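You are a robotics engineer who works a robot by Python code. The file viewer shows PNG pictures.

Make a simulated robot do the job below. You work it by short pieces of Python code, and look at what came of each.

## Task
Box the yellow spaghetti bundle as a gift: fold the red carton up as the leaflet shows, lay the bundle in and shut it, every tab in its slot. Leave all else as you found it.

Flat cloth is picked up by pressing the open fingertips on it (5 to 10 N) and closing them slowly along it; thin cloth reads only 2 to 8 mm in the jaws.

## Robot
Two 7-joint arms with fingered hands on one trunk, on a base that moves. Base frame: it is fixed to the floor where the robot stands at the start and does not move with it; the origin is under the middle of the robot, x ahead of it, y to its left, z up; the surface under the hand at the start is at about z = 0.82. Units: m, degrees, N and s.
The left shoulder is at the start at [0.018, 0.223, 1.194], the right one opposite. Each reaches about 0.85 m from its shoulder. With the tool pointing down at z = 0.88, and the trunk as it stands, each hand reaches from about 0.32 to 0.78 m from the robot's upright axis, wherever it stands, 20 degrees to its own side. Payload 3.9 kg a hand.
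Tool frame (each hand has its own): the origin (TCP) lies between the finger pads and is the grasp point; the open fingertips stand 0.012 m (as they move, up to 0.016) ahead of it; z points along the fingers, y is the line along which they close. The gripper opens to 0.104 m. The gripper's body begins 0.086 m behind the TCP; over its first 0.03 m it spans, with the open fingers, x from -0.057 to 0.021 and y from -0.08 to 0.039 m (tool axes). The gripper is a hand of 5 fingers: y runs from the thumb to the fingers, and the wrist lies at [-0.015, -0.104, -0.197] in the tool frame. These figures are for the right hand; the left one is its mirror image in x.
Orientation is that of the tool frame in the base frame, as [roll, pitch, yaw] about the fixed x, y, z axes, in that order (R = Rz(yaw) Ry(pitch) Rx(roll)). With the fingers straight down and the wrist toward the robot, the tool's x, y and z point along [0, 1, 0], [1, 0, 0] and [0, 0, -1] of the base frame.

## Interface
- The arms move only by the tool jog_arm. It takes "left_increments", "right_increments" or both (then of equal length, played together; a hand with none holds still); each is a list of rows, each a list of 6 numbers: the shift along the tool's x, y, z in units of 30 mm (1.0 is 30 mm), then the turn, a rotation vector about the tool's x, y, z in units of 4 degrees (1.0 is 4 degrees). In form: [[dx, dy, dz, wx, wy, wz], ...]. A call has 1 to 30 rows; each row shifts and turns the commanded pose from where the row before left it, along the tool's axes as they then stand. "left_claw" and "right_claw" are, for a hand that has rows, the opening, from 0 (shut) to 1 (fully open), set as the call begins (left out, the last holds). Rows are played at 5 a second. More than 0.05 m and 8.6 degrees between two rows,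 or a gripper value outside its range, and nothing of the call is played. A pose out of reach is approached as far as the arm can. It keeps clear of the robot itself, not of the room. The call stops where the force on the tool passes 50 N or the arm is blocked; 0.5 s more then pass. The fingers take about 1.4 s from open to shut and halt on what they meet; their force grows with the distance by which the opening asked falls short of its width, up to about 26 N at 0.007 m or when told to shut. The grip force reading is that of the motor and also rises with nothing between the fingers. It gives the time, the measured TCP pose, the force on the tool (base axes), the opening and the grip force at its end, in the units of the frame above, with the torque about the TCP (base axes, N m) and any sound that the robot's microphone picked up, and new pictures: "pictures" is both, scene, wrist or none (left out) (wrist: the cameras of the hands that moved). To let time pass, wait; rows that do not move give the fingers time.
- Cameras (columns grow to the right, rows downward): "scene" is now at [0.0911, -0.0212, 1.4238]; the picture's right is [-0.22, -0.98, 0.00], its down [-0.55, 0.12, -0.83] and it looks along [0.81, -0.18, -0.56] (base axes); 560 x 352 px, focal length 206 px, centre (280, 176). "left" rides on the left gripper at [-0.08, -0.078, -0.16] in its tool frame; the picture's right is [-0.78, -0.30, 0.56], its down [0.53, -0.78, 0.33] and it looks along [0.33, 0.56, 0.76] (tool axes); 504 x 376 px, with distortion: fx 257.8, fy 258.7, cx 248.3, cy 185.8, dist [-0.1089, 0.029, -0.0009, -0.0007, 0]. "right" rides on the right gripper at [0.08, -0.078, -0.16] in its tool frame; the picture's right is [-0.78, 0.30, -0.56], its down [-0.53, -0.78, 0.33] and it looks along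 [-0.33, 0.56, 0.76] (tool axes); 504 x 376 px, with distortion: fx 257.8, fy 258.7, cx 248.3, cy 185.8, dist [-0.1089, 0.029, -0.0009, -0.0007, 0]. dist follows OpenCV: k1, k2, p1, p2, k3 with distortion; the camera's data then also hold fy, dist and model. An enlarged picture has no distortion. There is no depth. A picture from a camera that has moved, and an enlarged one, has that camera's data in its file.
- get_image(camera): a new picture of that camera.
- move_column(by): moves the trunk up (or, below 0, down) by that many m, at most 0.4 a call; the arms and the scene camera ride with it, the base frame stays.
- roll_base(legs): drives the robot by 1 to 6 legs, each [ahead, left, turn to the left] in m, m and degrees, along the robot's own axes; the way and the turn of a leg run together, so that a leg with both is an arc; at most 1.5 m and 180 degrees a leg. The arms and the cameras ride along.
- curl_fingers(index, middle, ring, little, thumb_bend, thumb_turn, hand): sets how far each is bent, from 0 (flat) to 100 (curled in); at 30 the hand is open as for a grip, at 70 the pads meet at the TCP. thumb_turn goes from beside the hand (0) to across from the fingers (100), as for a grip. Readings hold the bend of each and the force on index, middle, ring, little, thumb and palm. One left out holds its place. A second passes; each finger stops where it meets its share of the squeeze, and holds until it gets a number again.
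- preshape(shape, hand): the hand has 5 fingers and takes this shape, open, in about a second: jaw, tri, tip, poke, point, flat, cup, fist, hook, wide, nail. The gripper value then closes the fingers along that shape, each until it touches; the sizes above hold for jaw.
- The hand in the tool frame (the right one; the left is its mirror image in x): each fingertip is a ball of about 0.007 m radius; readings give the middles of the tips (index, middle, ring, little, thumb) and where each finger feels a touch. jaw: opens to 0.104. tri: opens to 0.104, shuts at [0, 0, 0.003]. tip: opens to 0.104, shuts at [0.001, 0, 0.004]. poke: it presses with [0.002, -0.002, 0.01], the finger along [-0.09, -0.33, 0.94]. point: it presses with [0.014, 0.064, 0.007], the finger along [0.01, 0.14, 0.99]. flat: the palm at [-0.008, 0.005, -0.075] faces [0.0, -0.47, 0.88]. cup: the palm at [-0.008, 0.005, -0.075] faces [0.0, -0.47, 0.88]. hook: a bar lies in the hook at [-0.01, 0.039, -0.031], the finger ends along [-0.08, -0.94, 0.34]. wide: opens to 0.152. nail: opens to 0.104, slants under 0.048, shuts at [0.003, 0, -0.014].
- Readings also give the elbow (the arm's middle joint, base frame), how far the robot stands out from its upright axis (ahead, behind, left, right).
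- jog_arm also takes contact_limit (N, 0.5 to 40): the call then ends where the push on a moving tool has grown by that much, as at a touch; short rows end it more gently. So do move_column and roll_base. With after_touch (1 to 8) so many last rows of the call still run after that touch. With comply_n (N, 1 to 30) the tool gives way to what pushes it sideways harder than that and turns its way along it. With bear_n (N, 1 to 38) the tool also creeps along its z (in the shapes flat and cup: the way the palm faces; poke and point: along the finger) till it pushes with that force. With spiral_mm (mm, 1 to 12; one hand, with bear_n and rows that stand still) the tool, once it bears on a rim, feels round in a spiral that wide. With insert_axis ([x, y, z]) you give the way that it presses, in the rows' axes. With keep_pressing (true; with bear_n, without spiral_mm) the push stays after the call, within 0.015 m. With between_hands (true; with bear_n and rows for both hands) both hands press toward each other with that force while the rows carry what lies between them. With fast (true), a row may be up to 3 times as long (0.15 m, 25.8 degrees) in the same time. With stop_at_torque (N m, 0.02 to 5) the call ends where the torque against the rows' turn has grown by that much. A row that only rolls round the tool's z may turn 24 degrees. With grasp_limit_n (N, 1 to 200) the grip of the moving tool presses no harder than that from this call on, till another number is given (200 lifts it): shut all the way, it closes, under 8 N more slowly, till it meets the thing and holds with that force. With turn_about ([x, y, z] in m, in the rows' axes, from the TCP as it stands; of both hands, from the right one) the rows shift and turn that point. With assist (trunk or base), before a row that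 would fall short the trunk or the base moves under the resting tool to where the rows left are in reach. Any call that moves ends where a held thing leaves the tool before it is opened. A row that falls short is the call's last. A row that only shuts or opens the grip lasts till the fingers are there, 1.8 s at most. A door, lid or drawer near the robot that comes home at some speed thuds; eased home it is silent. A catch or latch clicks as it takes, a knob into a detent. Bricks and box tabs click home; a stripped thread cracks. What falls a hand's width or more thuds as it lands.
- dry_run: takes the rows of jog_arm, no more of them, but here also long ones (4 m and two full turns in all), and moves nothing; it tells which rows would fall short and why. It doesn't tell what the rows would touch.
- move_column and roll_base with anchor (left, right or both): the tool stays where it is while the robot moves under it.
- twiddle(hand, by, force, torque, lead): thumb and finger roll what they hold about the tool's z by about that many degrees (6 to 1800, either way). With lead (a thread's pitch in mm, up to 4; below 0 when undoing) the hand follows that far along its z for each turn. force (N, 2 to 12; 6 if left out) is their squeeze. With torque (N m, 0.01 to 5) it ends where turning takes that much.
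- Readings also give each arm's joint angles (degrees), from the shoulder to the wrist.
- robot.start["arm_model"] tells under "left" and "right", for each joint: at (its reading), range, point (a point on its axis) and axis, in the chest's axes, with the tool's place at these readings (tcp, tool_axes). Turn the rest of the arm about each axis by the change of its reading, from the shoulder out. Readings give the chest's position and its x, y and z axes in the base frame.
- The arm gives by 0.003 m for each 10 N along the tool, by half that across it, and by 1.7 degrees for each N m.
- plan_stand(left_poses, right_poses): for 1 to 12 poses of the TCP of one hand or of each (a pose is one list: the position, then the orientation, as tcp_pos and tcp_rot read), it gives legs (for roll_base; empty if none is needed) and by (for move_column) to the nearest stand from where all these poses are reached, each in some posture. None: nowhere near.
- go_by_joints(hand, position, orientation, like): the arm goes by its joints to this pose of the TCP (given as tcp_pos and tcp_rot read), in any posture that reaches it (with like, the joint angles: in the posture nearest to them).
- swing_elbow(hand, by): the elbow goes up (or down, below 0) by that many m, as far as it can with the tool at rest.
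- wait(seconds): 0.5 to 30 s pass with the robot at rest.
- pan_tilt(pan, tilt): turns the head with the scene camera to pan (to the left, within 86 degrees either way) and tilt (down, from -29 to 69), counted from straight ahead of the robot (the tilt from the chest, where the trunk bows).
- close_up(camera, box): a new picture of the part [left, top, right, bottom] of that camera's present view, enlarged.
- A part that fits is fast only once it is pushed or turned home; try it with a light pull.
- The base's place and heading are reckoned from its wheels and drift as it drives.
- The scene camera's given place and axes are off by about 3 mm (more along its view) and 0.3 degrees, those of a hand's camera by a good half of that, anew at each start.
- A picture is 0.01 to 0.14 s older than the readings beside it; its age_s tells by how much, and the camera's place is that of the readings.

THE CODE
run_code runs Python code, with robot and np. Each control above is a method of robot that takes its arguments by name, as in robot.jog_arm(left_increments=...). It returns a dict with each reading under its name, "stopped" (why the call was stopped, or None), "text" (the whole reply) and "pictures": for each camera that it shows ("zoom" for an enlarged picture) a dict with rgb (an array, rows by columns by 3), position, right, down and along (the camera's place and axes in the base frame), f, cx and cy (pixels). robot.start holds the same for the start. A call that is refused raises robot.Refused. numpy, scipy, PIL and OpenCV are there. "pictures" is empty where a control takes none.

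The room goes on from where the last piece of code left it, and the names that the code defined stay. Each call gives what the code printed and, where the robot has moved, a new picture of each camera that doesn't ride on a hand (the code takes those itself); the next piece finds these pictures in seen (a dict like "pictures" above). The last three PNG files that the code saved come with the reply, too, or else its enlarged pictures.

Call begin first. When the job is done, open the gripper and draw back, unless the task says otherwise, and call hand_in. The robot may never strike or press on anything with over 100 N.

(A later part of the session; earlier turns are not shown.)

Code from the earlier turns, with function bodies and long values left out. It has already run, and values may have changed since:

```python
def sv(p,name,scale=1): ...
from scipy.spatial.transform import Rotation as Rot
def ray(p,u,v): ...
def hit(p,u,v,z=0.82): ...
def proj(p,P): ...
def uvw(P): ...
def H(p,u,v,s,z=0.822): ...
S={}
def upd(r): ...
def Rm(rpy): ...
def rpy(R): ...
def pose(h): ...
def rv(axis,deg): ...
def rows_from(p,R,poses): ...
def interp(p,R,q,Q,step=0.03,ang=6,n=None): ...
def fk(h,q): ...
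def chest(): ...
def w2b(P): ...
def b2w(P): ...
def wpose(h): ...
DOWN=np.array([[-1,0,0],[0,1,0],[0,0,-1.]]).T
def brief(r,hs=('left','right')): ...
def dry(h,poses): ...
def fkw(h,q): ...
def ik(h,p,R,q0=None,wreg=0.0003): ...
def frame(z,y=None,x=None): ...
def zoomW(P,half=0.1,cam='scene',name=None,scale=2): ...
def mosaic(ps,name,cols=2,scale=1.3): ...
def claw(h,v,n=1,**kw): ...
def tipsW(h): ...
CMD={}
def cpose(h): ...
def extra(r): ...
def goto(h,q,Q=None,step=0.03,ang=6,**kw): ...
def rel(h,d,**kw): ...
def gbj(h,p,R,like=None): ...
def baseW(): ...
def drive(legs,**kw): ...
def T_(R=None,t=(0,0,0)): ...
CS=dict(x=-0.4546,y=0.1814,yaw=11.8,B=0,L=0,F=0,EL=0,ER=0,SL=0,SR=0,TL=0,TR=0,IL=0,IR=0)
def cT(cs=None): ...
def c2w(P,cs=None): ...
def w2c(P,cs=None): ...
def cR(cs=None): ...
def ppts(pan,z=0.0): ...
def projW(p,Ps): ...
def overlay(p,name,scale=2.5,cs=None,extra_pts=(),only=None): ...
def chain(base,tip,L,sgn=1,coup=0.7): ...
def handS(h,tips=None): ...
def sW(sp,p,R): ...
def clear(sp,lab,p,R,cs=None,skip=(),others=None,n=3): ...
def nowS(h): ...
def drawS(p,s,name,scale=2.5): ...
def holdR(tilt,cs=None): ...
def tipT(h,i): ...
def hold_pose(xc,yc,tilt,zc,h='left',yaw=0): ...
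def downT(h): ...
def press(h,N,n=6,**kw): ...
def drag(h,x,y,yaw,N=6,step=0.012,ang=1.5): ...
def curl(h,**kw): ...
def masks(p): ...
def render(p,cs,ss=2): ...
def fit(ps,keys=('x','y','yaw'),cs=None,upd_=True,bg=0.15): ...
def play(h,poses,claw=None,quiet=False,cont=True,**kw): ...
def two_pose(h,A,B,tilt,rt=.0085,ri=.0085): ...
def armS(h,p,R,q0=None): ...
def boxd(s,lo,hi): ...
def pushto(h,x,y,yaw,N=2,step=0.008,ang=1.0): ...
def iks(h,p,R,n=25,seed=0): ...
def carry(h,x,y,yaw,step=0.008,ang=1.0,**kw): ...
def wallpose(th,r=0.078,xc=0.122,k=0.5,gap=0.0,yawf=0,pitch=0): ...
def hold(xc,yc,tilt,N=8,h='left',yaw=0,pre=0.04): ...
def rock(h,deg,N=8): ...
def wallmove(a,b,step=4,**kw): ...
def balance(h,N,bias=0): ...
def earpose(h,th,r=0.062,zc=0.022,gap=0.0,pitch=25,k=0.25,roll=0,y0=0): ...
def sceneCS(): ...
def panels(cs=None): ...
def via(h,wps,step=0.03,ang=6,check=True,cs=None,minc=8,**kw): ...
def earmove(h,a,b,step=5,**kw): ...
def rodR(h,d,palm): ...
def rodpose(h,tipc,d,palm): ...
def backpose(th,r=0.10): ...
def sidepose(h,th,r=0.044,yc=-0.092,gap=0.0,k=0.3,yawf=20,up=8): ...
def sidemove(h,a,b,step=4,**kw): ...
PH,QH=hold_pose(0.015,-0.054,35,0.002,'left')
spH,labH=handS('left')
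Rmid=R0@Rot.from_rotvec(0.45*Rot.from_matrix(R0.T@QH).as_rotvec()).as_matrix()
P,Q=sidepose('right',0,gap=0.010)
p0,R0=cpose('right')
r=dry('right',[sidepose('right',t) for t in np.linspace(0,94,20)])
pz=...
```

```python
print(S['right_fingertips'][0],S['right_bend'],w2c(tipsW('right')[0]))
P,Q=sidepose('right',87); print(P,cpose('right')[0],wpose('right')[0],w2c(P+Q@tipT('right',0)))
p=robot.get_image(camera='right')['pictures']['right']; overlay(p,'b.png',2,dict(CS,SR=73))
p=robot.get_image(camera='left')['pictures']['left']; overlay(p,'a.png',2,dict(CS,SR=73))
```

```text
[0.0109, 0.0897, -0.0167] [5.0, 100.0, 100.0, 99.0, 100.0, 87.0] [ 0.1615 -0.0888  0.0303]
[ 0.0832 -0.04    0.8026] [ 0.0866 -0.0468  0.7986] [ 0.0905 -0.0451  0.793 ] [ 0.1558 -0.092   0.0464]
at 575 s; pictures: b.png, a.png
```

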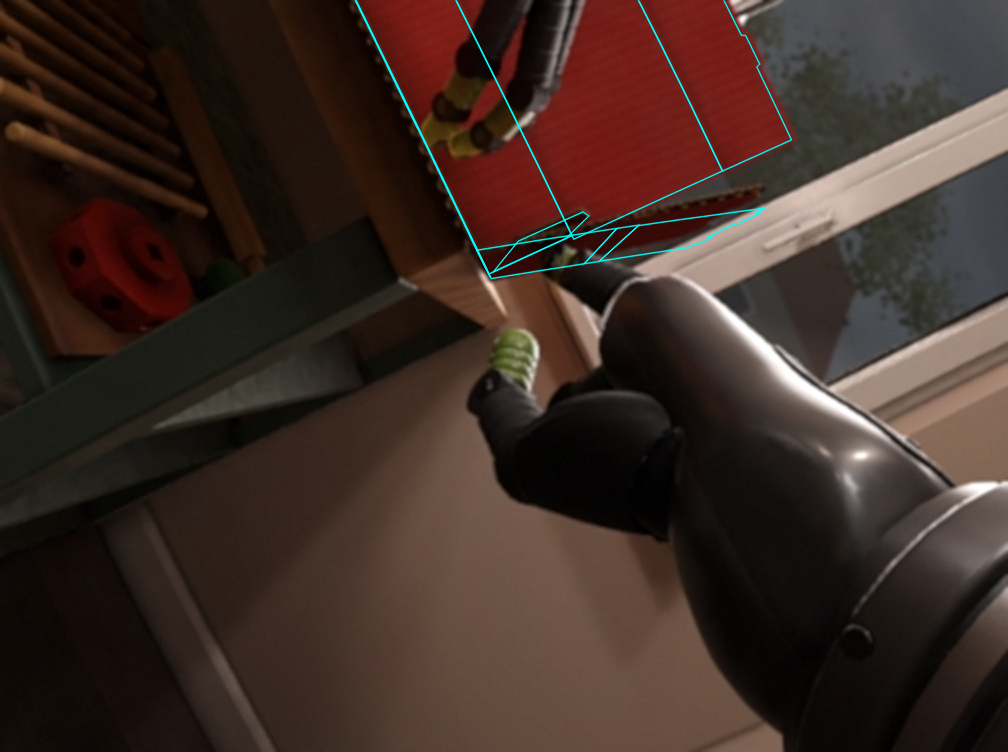

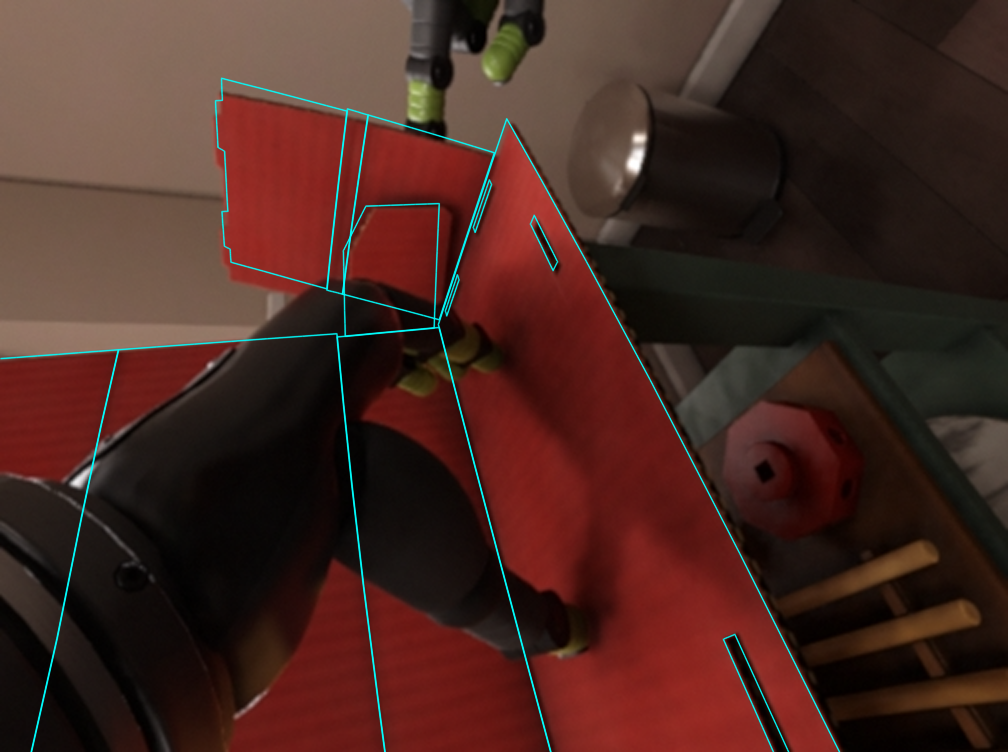

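```python
_play2=play
def play(h,poses,**kw):
    r=_play2(h,poses,**kw)
    if h in CMD and max(S[h+'_finger forces'])<0.8:
        p,R=wpose(h); q,Q=CMD[h]
        if np.linalg.norm(p-q)>0.003 or np.degrees(np.linalg.norm(Rot.from_matrix(R.T@Q).as_rotvec()))>0.9: CMD.pop(h)
    return r
CMD.pop('right',None)
goto('right',*sidepose('right',78),step=0.003)
sidemove('right',78,88,step=2); print(S.get('right_touch'),w2c(tipsW('right')[0]))
CS['SR']=89
pz=zoomW(c2w([0.12,-0.04,0.05]),0.2); overlay(pz,'a.png',2,sceneCS())
```

```text
right p [ 0.0856 -0.0394  0.7946] z [-0.01  0.78 -0.62] y [-0.51  0.53  0.68] F [ 1.1 -0.6 -1. ] ff [1.2, 0.1, 0.0, 0.0, 0.0, 0.0] q [  58.   64. -103.  116.  119.   51.  -76.]
right p [ 0.0837 -0.0464  0.799 ] z [ 0.07  0.75 -0.66] y [-0.54  0.58  0.61] F [ 1.3  0.  -0.3] ff [1.3, 0.0, 0.0, 0.0, 0.0, 0.1] q [  62.   64. -106.  120.  130.   53.  -87.]
[[0.0157, 0.106, -0.0248], None, None, None, None] [ 0.1515 -0.0946  0.0482]
at 581 s; pictures: scene, a.png
```

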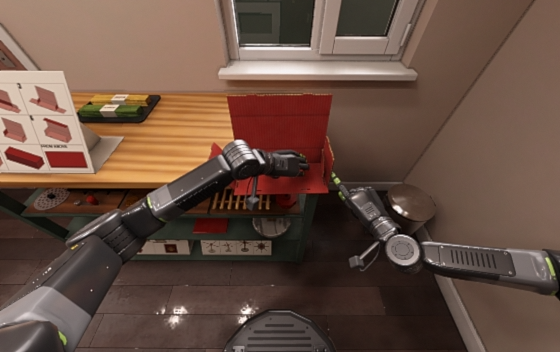

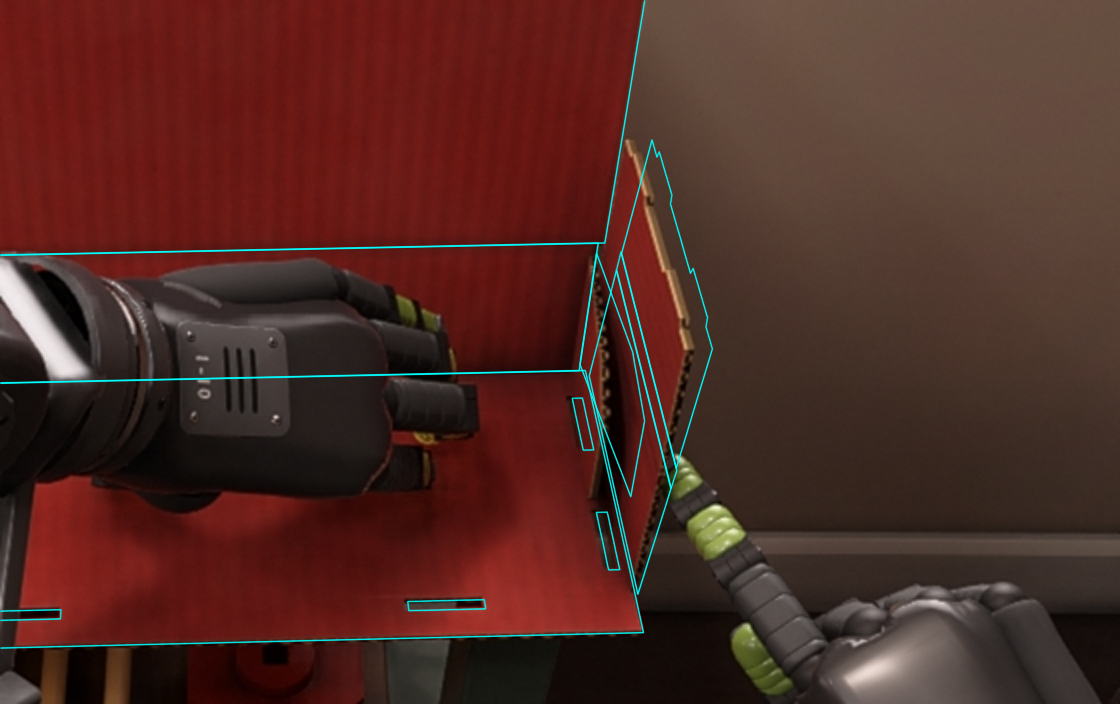

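```python
sidemove('right',88,40)
P,Q=cpose('right'); goto('right',P+[0.04,-0.05,0.0],Q)
pz=zoomW(c2w([0.13,-0.04,0.05]),0.16)
c0=sceneCS(); c0.update(SR=62,ER=92)
cs=fit([pz],keys=('SR',),cs=c0,bg=0.0,upd_=False); overlay(pz,'a.png',2,cs)
p=robot.get_image(camera='left')['pictures']['left']; overlay(p,'b.png',2,dict(CS,SR=cs['SR'],ER=92))
```

```text
right p [ 0.0947 -0.0479  0.7614] z [-0.11  0.7  -0.7 ] y [-0.4   0.62  0.68] F [-0.   0.1 -0.1] ff [0.0, 0.1, 0.1, 0.1, 0.1, 0.0] q [  56.   65. -103.  112.  116.   47.  -61.]
right p [ 0.136  -0.0967  0.7615] z [-0.11  0.7  -0.7 ] y [-0.4   0.62  0.68] F [-0.1  1.1 -0.2] ff [0.1, 0.0, 0.1, 0.1, 0.0, 0.0] q [  52.   74. -105.  115.  106.   49.  -54.]
{'SR': 69.9} cost 1127
at 589 s; pictures: scene, a.png, b.png
```

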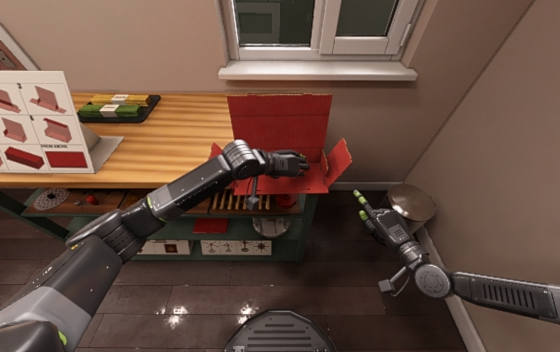

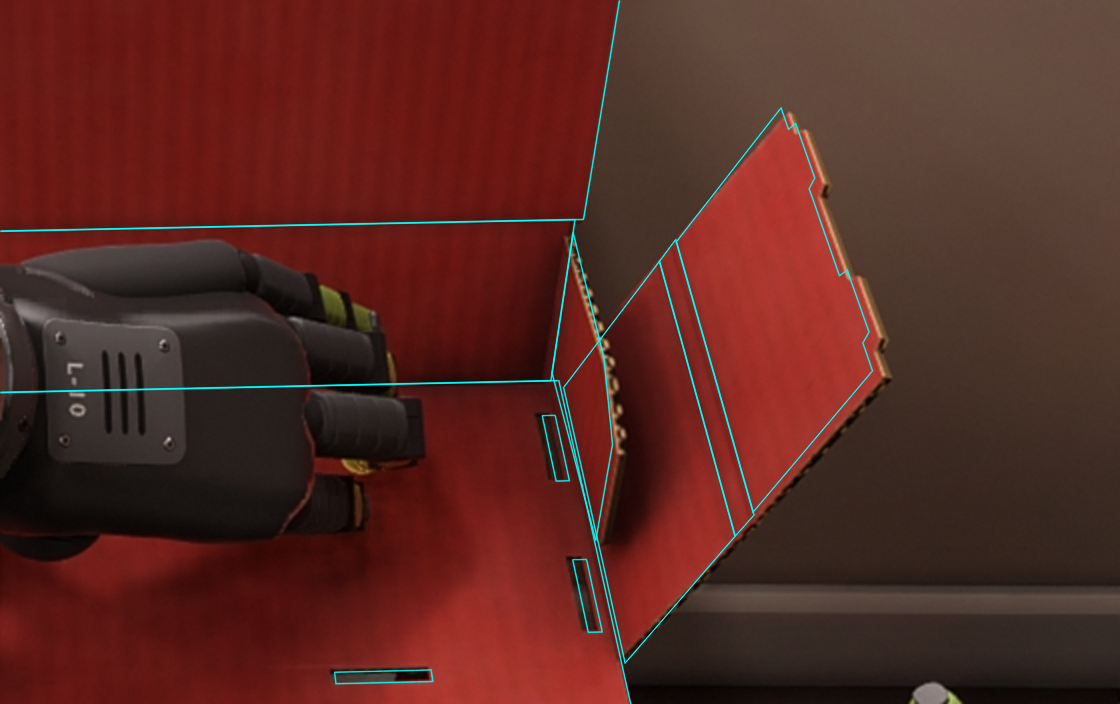

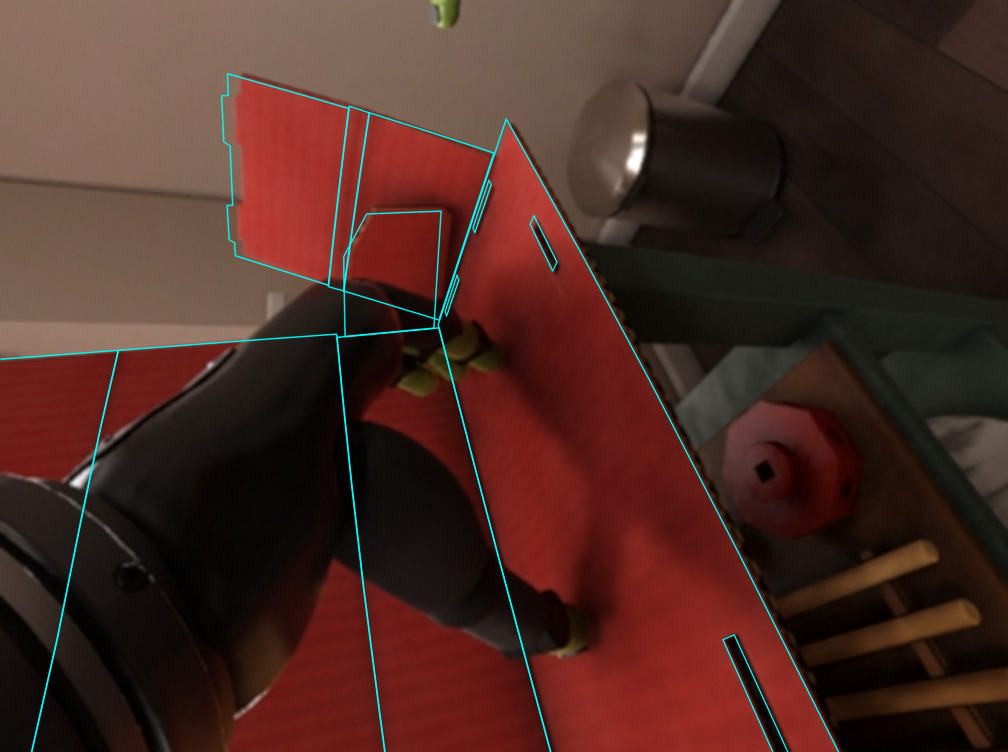

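```python
CS.update(SR=67,ER=89,B=82,L=0)
def fwdpose(th,r=0.155):
    tip=c2w(np.array([0.120,0,0.003])+rv([1,0,0],th)@np.array([0,r,-0.0105]))
    Q=cR()@rv([0,0,1],85)@DOWN
    return tip-Q@tipT('right',0),Q
spP,labP=handS('right'); oth=nowS('left'); q=np.array([60,51,-49,81,103,-88,-65.])
for th in(72,82,90):
    P,Q=fwdpose(th); q,e,_,pts=ik('right',P,Q,q)
    print('  ',th,clear(spP,labP,P,Q,dict(CS,B=max(th,82)),skip=('index3',),others=oth,n=3),np.round(q),round(e,3),pts[3],pts[5])
P,Q=fwdpose(72)
p0,R0=cpose('right')
Rmid=R0@Rot.from_rotvec(0.5*Rot.from_matrix(R0.T@Q).as_rotvec()).as_matrix()
via('right',[([0.22,-0.06,0.88],Rmid),([0.17,0.06,1.02],Q),(P+[0.04,0,0.03],Q),(P,Q)])
```

```text
72 [(21.2, 'F', 'index2'), (21.2, 'L', 'index2'), (52.8, 'IR', 'thumb3')] [ 94.  12. -48.   8.  85. -92. -90.] 0.009 [ 0.1383 -0.1662  1.13  ] [0.1849 0.1331 1.1402]
   82 [(-4.5, 'F', 'index2'), (-4.5, 'L', 'index2'), (40.3, 'IR', 'thumb3')] [ 92.  19. -62.  22. 101. -93. -82.] 0.0 [ 0.1742 -0.174   1.1167] [0.1881 0.1271 1.1476]
   90 [(-2.2, 'F', 'index2'), (-2.2, 'L', 'index2'), (36.4, 'IR', 'thumb3')] [ 90.  28. -68.  40. 108. -90. -73.] 0.0 [ 0.2219 -0.1919  1.1055] [0.1886 0.1059 1.1506]
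min clear (21.2, 'F', 'index2') at 19 / 20
right hand would fall short: row 17, 18 (row 17: joint 4 at its end (1 is at the shoulder); short by 0.015 m and 0.0 degrees; the last pose is in reach with the trunk moved by -0.1 m; with assist the robot looks for a place from which the rows are in reach)
right fingertips at the last pose, as now bent (base frame): [[1.407, -0.605, 0.968], [1.51, -0.625, 1.001], [1.518, -0.612, 1.005], [1.525, -0.602, 1.008], [1.465, -0.636, 0.97]]
Traceback (most recent call last):
  File "code81", line 14, in <module>
    via('right',[([0.22,-0.06,0.88],Rmid),([0.17,0.06,1.02],Q),(P+[0.04,0,0.03],Q),(P,Q)])
    ~~~^^^^^^^^^^^^^^^^^^^^^^^^^^^^^^^^^^^^^^^^^^^^^^^^^^^^^^^^^^^^^^^^^^^^^^^^^^^^^^^^^^^
  File "code59", line 12, in via
    if 'would fall short' in t: print(t); raise RuntimeError('short')
                                          ^^^^^^^^^^^^^^^^^^^^^^^^^^^
RuntimeError: short
at 591 s; pictures: scene
```

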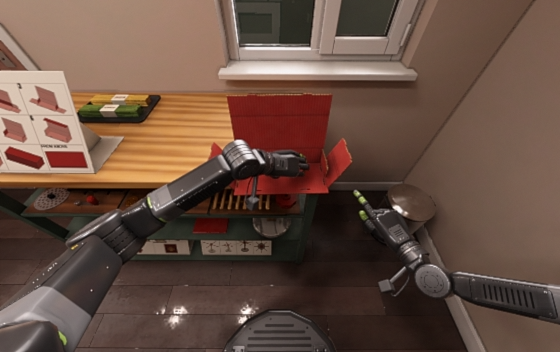

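```python
CMD.pop('left',None); rel('left',[0,-0.015,0.035],step=0.015,quiet=True)
CMD.pop('left',None)
via('right',[([0.22,-0.06,0.88],Rmid),([0.17,0.0,1.0],Q)])
drive([[0.10,0,0]],anchor='both'); brief({})
pz=zoomW(c2w([0.0,0.0,0.07]),0.34); overlay(pz,'a.png',2.4,sceneCS())
p=robot.get_image(camera='left')['pictures']['left']; overlay(p,'b.png',2)
p=robot.get_image(camera='right')['pictures']['right']; overlay(p,'c.png',2)
```

```text
min clear (51.3, 'IR', 'index3') at 9 / 14
right p [0.1732 0.001  0.9979] z [-0.    0.01 -1.  ] y [-1.    0.06  0.01] F [ 0.6 -0.1 -0.7] ff [0.0, 0.0, 0.0, 0.0, 0.0, 0.0] q [ 113.   54. -108.   71.  -44.   80.  106.]
None base (array([-0.1409, -0.4197,  0.    ]), np.float64(-0.06035681755345479))
left p [-0.1181  0.013   0.8582] z [ 0.01  0.57 -0.82] y [1.   0.02 0.03] F [-0.3 -0.1 -0.5] ff [0.0, 0.0, 0.1, 0.1, 0.1, 0.0] q [ 50.  28. -61. 122.  36. -65. -22.]
right p [0.1725 0.0027 0.9983] z [-0.    0.01 -1.  ] y [-1.    0.06  0.01] F [ 0.4  0.4 -0.1] ff [0.0, 0.0, 0.0, 0.0, 0.1, 0.0] q [ 118.   71. -107.   97.  -49.   76.  116.]
at 604 s; pictures: scene, a.png, b.png, c.png
```

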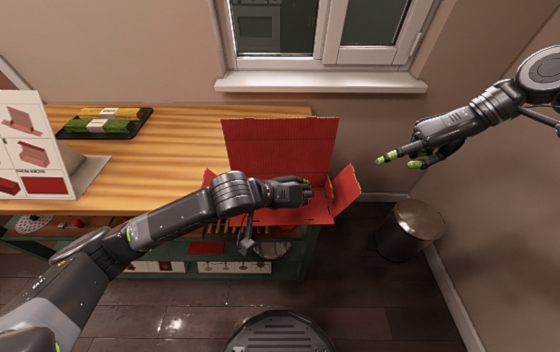

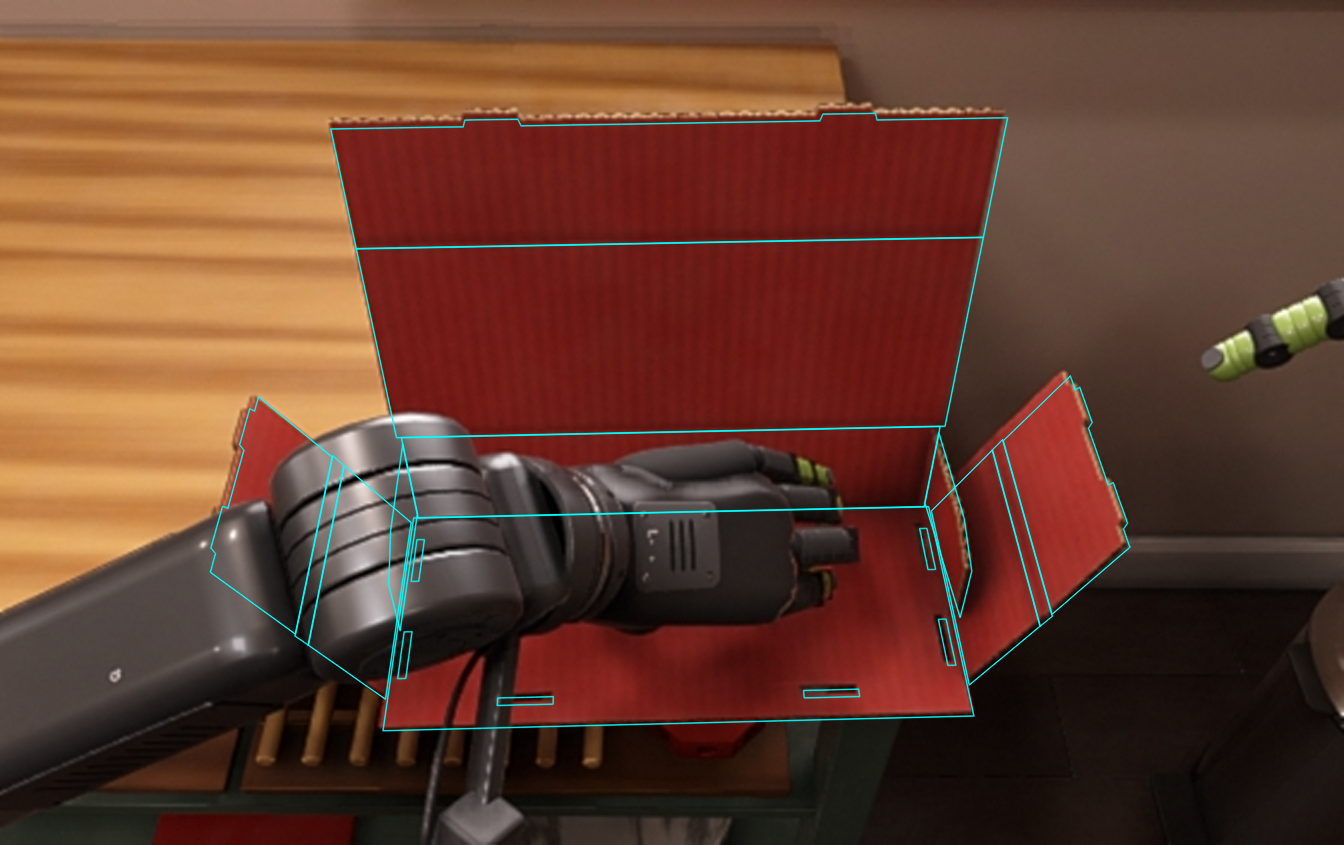

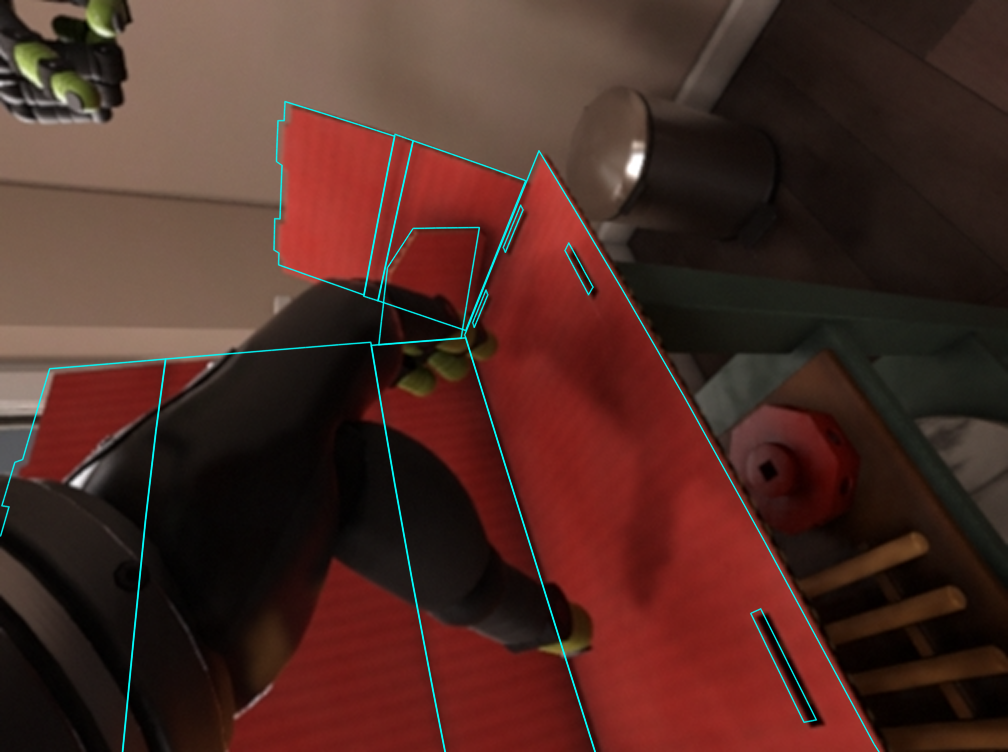

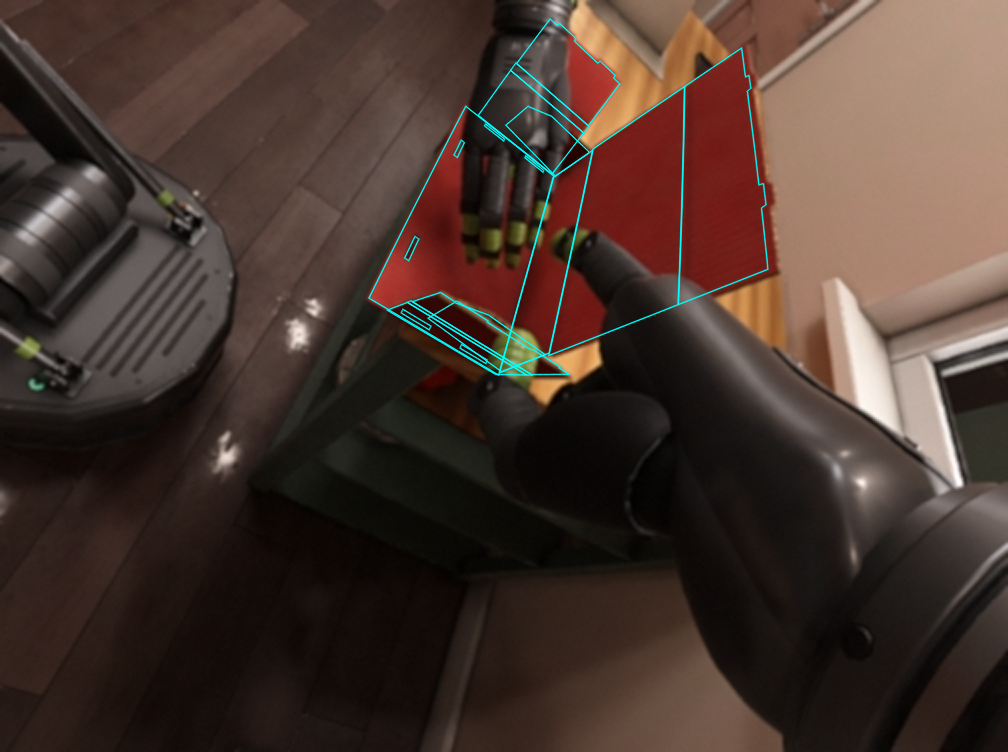

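```python
CS['x']-=0.0005; CS['y']+=0.0005
PH,QH=hold_pose(-0.015,-0.054,35,0.002,'left'); spH,labH=handS('left')
print(clear(spH,labH,PH,QH,dict(CS,B=90),skip=('index','thumb3','middle3'),n=5))
hold(-0.015,-0.054,35,N=14,h='left',pre=0.03); balance('left',16,2)
P,Q=fwdpose(72)
via('right',[([0.17,0.12,1.02],Q),(P+[0.04,0,0.03],Q),(P,Q)])
play('right',[fwdpose(t) for t in np.linspace(72,88,9)]); print(S.get('right_touch'))
play('right',[fwdpose(t) for t in np.linspace(88,76,5)])
pz=zoomW(c2w([0.0,0.0,0.09]),0.34); p=robot.get_image(camera='right')['pictures']['right']
c0=sceneCS(); c0['B']=87
cs=fit([pz],keys=('B','L'),cs=c0,bg=0.0,upd_=False); overlay(pz,'a.png',2,cs); overlay(p,'b.png',2,dict(CS,B=cs['B'],L=cs['L']))
```

```text
[(16.5, 'floor', 'thumb2'), (19.5, 'table', 'thumb2'), (21.4, 'B', 'little3'), (22.2, 'L', 'little3'), (48.2, 'EL', 'thumb2')]
left p [-0.1442  0.0258  0.8333] z [ 0.02  0.58 -0.81] y [1.   0.02 0.04] F [ 0.6 -1.2 15.2] ff [8.4, 0.0, 0.0, 0.0, 6.8, 0.0] q [ 47.  33. -61. 120.  38. -58. -27.]
min clear (21.2, 'F', 'index2') at 9 / 10
right p [0.0823 0.1458 0.9416] z [ 0.  0. -1.] y [-1.    0.06 -0.  ] F [ 0.1  0.  -0.8] ff [0.1, 0.0, 0.1, 0.1, 0.0, 0.0] q [ 104.   41. -106.   65.  -44.   70.  108.]
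right p [0.0843 0.1036 0.9521] z [ 0.    0.01 -1.  ] y [-1.    0.06 -0.  ] F [ 0.6 -0.4 -0.2] ff [0.2, 0.1, 0.1, 0.0, 0.0, 0.0] q [ 108.   48. -107.   79.  -47.   67.  114.]
[[0.0157, 0.106, -0.0248], None, None, None, None]
right p [0.0824 0.1361 0.9478] z [ 0.  0. -1.] y [-1.    0.06 -0.  ] F [0.3 0.3 0. ] ff [0.0, 0.1, 0.0, 0.1, 0.0, 0.1] q [ 105.   43. -106.   69.  -45.   70.  110.]
{'B': 83.1, 'L': 8.8} cost 1685
at 619 s; pictures: scene, a.png, b.png
```

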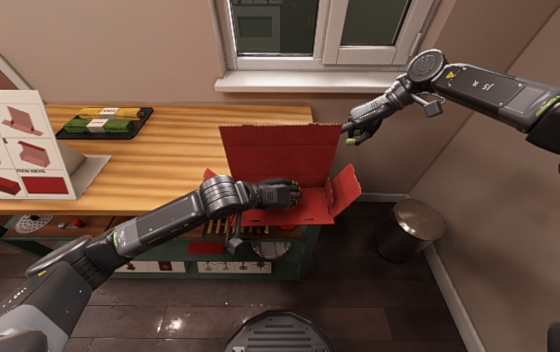

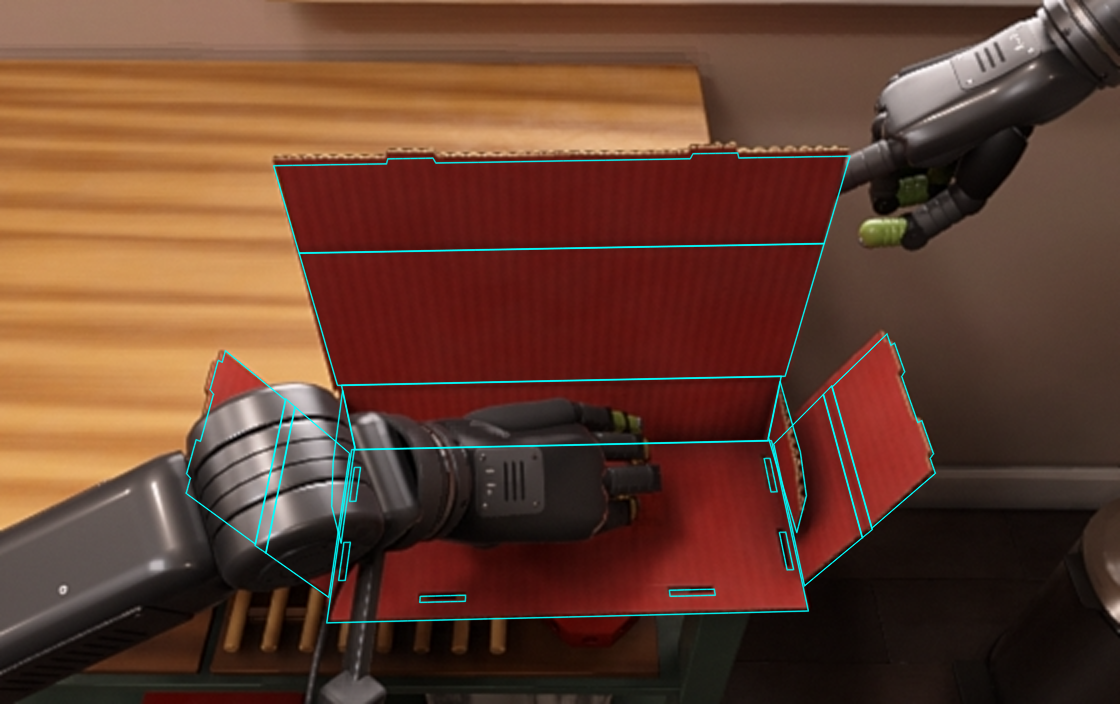

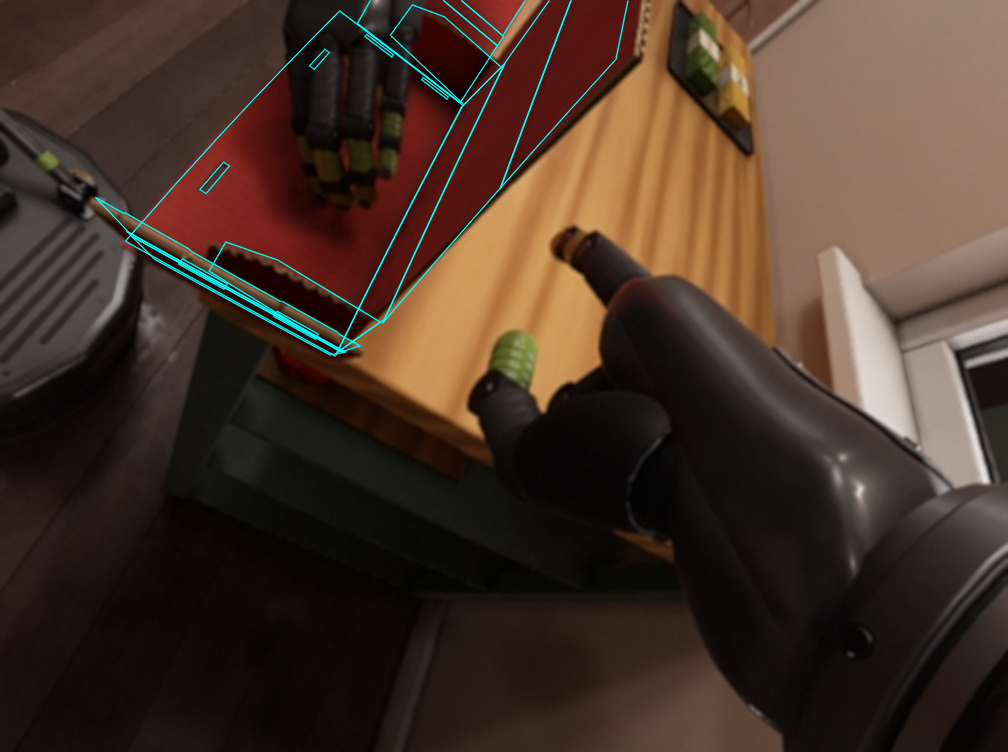

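```python
CS.update(B=88,L=1)
rel('right',[0.10,0.0,0.05],quiet=True); rel('right',[0.03,-0.11,0.0])
upd(robot.preshape(shape='jaw',hand='right'))
curl('right',index=47,middle=47,ring=47,little=40,thumb_bend=58); upd(robot.wait(seconds=0.5)); print(S['right_fingertips'],S['right_bend'])
TIP={}
def snap(h): TIP[h]=np.array(S[h+'_fingertips'])
snap('right')
def rollpose(h,e,tx=0.1535,tz=0.042,yc=-0.072):
    s=1 if h=='right' else -1
    Q=cR()@rv([0,s,0],e)@rv([0,0,1],s*90)@DOWN
    return c2w([s*tx,yc,tz])-Q@TIP[h][4],Q
spP,labP=handS('right'); oth=nowS('left'); q=None
for e,tx,tz,st in((55,.235,.042,dict()),(55,.1535,.042,dict(SR=90,TR=25,IR=20)),(30,.1535,.042,dict(SR=90,TR=50,IR=40)),(0,.1535,.042,dict(SR=90,TR=80,IR=50)),(-5,.1535,.034,dict(SR=90,TR=85,IR=60))):
    P,Q=rollpose('right',e,tx,tz); q,er,_,pts=ik('right',P,Q,q)
    print(e,w2c(P+Q@TIP['right'][0]),clear(spP,labP,P,Q,dict(CS,**st),others=oth,n=5),np.round(q),round(er,3))
```

```text
right p [0.2121 0.0278 0.9974] z [ 0. -0. -1.] y [-1.    0.06 -0.  ] F [ 0.5 -1.2 -0.8] ff [0.1, 0.0, 0.0, 0.0, 0.0, 0.0] q [ 114.   68. -105.   86.  -48.   81.  109.]
right fingers [40.0, 46.0, 41.0, 44.0, 50.0, 98.0] [[0.0062, 0.0452, 0.0052], [-0.0116, 0.037, 0.0038], [-0.0274, 0.0457, 0.0022], [-0.0414, 0.0418, -0.0121], [0.0049, -0.0264, 0.0033]] [0.1, 0.1, 0.0, 0.0, 0.0, 0.1]
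[[0.0061, 0.0412, 0.0044], [-0.0116, 0.037, 0.0038], [-0.0274, 0.0433, 0.0006], [-0.0416, 0.0397, -0.0122], [0.0049, -0.0258, 0.0031]] [44.0, 46.0, 43.0, 46.0, 50.0, 98.0]
55 [ 0.1955 -0.0732  0.0961] [(2.2, 'IR', 'index3'), (33.7, 'TR', 'middle3'), (42.3, 'SR', 'middle3'), (56.5, 'ER', 'index3'), (63.0, 'L', 'ring3')] [ 53.  58. -66.  72. -11.  80.  71.] 0.0
55 [ 0.114  -0.0732  0.0961] [(-7.2, 'IR', 'index3'), (-0.0, 'SR', 'thumb3'), (2.2, 'ER', 'thumb3'), (13.0, 'TR', 'thumb3'), (19.9, 'L', 'little3')] [ 51.  54. -64.  82. -15.  67.  74.] 0.0
30 [ 0.0948 -0.0732  0.0744] [(-3.2, 'IR', 'middle3'), (-0.0, 'SR', 'thumb3'), (2.2, 'ER', 'thumb3'), (13.1, 'TR', 'thumb3'), (15.1, 'L', 'little1')] [ 65.  57. -73.  94. -39.  56.  97.] 0.0
0 [ 0.0865 -0.0732  0.0407] [(-0.0, 'SR', 'thumb3'), (1.9, 'IR', 'middle3'), (2.2, 'ER', 'thumb3'), (11.1, 'TR', 'thumb3'), (11.5, 'L', 'little1')] [ 83.  50. -87. 101. -72.  59. 132.] 0.0
-5 [ 0.0869 -0.0732  0.0269] [(-0.0, 'SR', 'thumb3'), (2.2, 'ER', 'thumb3'), (5.7, 'IR', 'middle3'), (9.4, 'other', 'middle2'), (11.2, 'L', 'little1')] [ 83.  48. -87. 101. -77.  61. 136.] 0.0
at 629 s; pictures: scene
```

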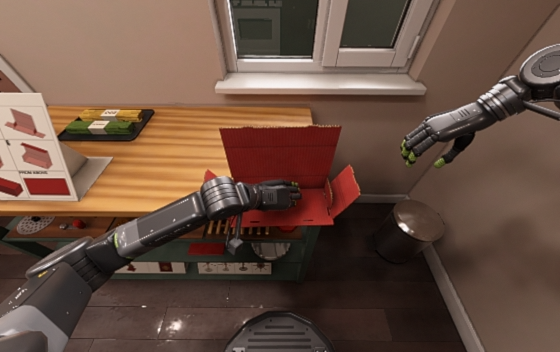

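```python
curl('right',index=54,middle=52,ring=54,little=48,thumb_bend=62); upd(robot.wait(seconds=1)); snap('right'); print(TIP['right'],S['right_bend'])
P,Q=rollpose('right',55,0.25,0.042)
via('right',[(P+[0.03,0,0.06],Q),(P,Q)],minc=4)
play('right',[rollpose('right',55,tx) for tx in np.linspace(0.25,0.175,16)],contact_limit=8); print(S.get('right_touch'))
pz=zoomW(c2w([0.14,-0.05,0.06]),0.18); sv(pz,'a.png',2)
p=robot.get_image(camera='left')['pictures']['left']; sv(p,'b.png',2)
p=robot.get_image(camera='right')['pictures']['right']; sv(p,'c.png',2)
```

```text
right fingers [53.0, 52.0, 54.0, 43.0, 63.0, 98.0] [[0.0053, 0.0291, 0.0048], [-0.0106, 0.0298, 0.0048], [-0.0266, 0.0293, 0.0001], [-0.0443, 0.0444, -0.0132], [0.006, -0.019, 0.0029]] [0.0, 0.1, 0.0, 0.0, 0.1, 0.0]
[[ 0.0053  0.0291  0.0048]
 [-0.0106  0.0298  0.0048]
 [-0.0266  0.0293  0.0001]
 [-0.0429  0.0396 -0.0108]
 [ 0.006  -0.019   0.0029]] [53.0, 52.0, 54.0, 46.0, 63.0, 98.0]
min clear (27.3, 'IR', 'middle2') at 12 / 13
right p [0.1084 0.02   0.8818] z [-0.82 -0.02 -0.57] y [-0.57 -0.01  0.82] F [0.2 0.2 0.1] ff [0.1, 0.0, 0.0, 0.0, 0.0, 0.0] q [  73.   59. -100.   69.    6.   83.   60.]
right p [0.035  0.0175 0.8798] z [-0.82 -0.02 -0.57] y [-0.57 -0.01  0.82] F [2.3 0.2 1.2] ff [1.6, 0.6, 0.1, 0.0, 0.0, 0.0] q [ 72.  57. -98.  79.   6.  71.  59.]
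[[0.01, 0.0282, 0.0126], [-0.01, 0.0283, 0.0118], None, None, None]
at 642 s; pictures: scene, a.png, b.png, c.png
```

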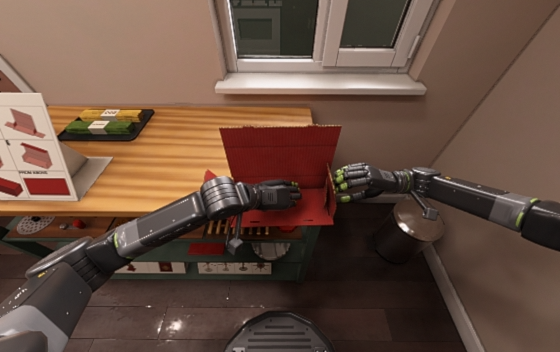

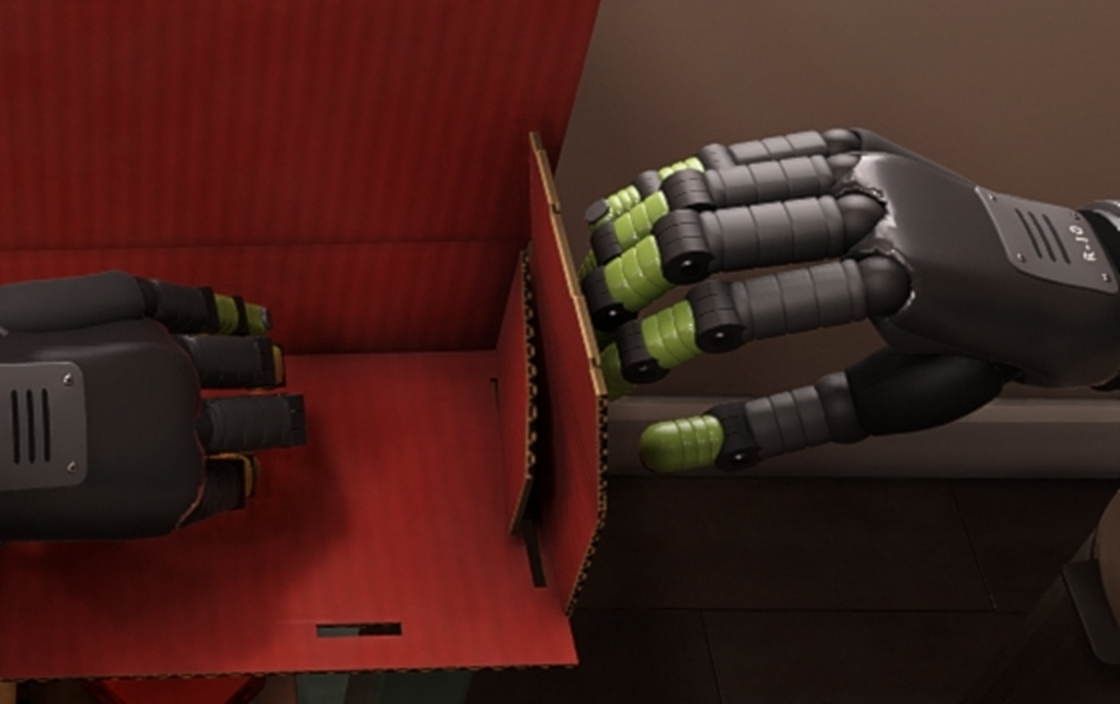

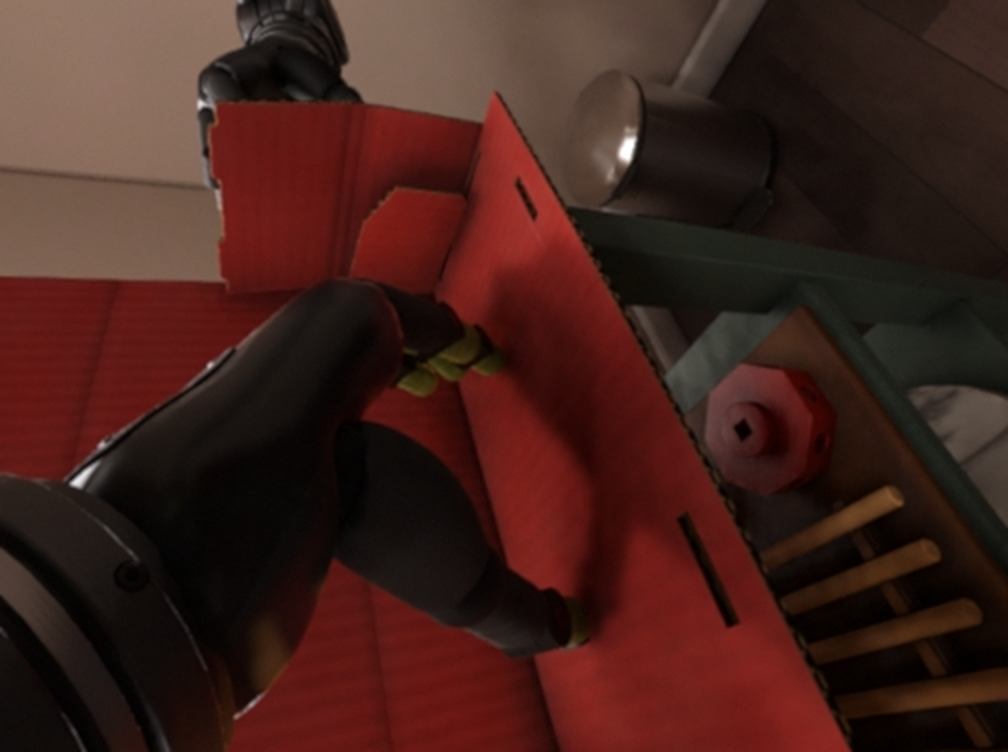

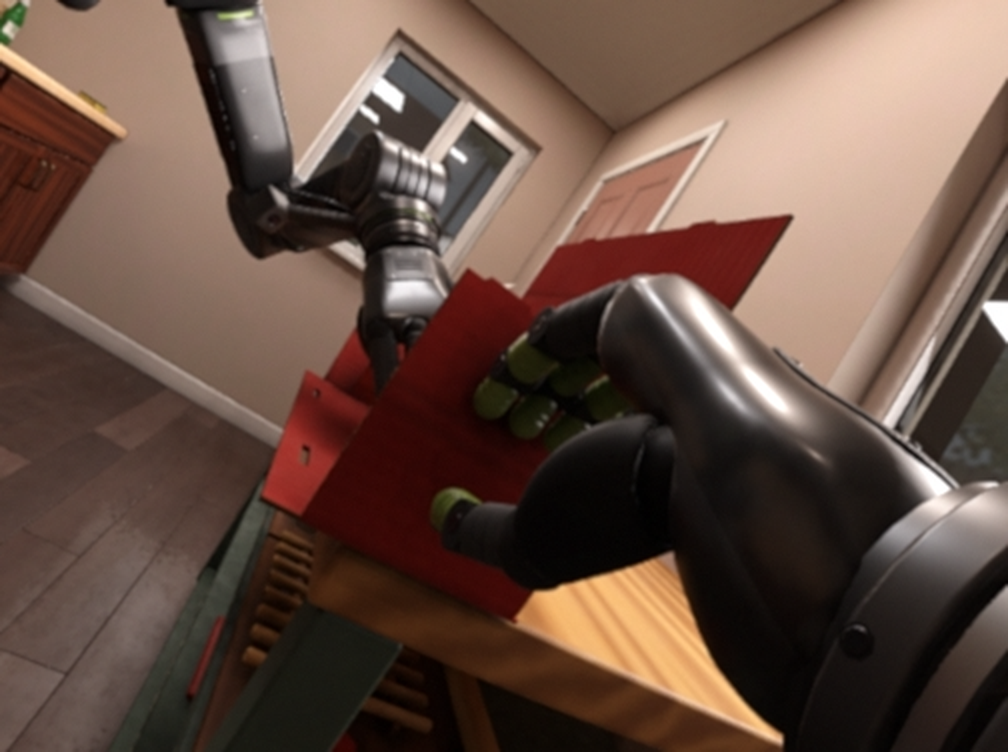

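```python
def rollpath(h,keys,n=6):
    out=[]
    for a,b in zip(keys[:-1],keys[1:]):
        for t in np.linspace(0,1,n+1)[1:]: out.append(rollpose(h,*(np.array(a)+(np.array(b)-np.array(a))*t)))
    return out
def look(h,half=0.16):
    s=1 if h=='right' else -1
    pz=zoomW(c2w([s*0.12,-0.05,0.05]),half); sv(pz,'a.png',2)
    o='left' if h=='right' else 'right'
    p1=robot.get_image(camera=o)['pictures'][o]; p2=robot.get_image(camera=h)['pictures'][h]
    z=zoomW(c2w([s*0.125,-0.085,0.04]),0.10,cam=h); mosaic([p1,z],'b.png',2,1.5); return pz,p1,p2,z
play('right',rollpath('right',[(55,.175,.042),(55,.164,.052),(45,.158,.053),(28,.156,.051)]),cont=False); print(S.get('right_touch'),[w2c(t) for t in tipsW('right')[[0,4]]])
_=look('right')
```

```text
right p [0.0072 0.0171 0.8849] z [-0.47 -0.01 -0.88] y [-0.88 -0.02  0.47] F [-0.1 -0.5  2.2] ff [0.0, 2.5, 0.1, 0.0, 0.0, 0.1] q [  94.   57. -111.   94.  -17.   49.   82.]
[None, [-0.0106, 0.0285, 0.013], None, None, None] [array([ 0.1129, -0.0714,  0.0743]), array([ 0.1545, -0.0704,  0.0528])]
at 649 s; pictures: scene, a.png, b.png
```

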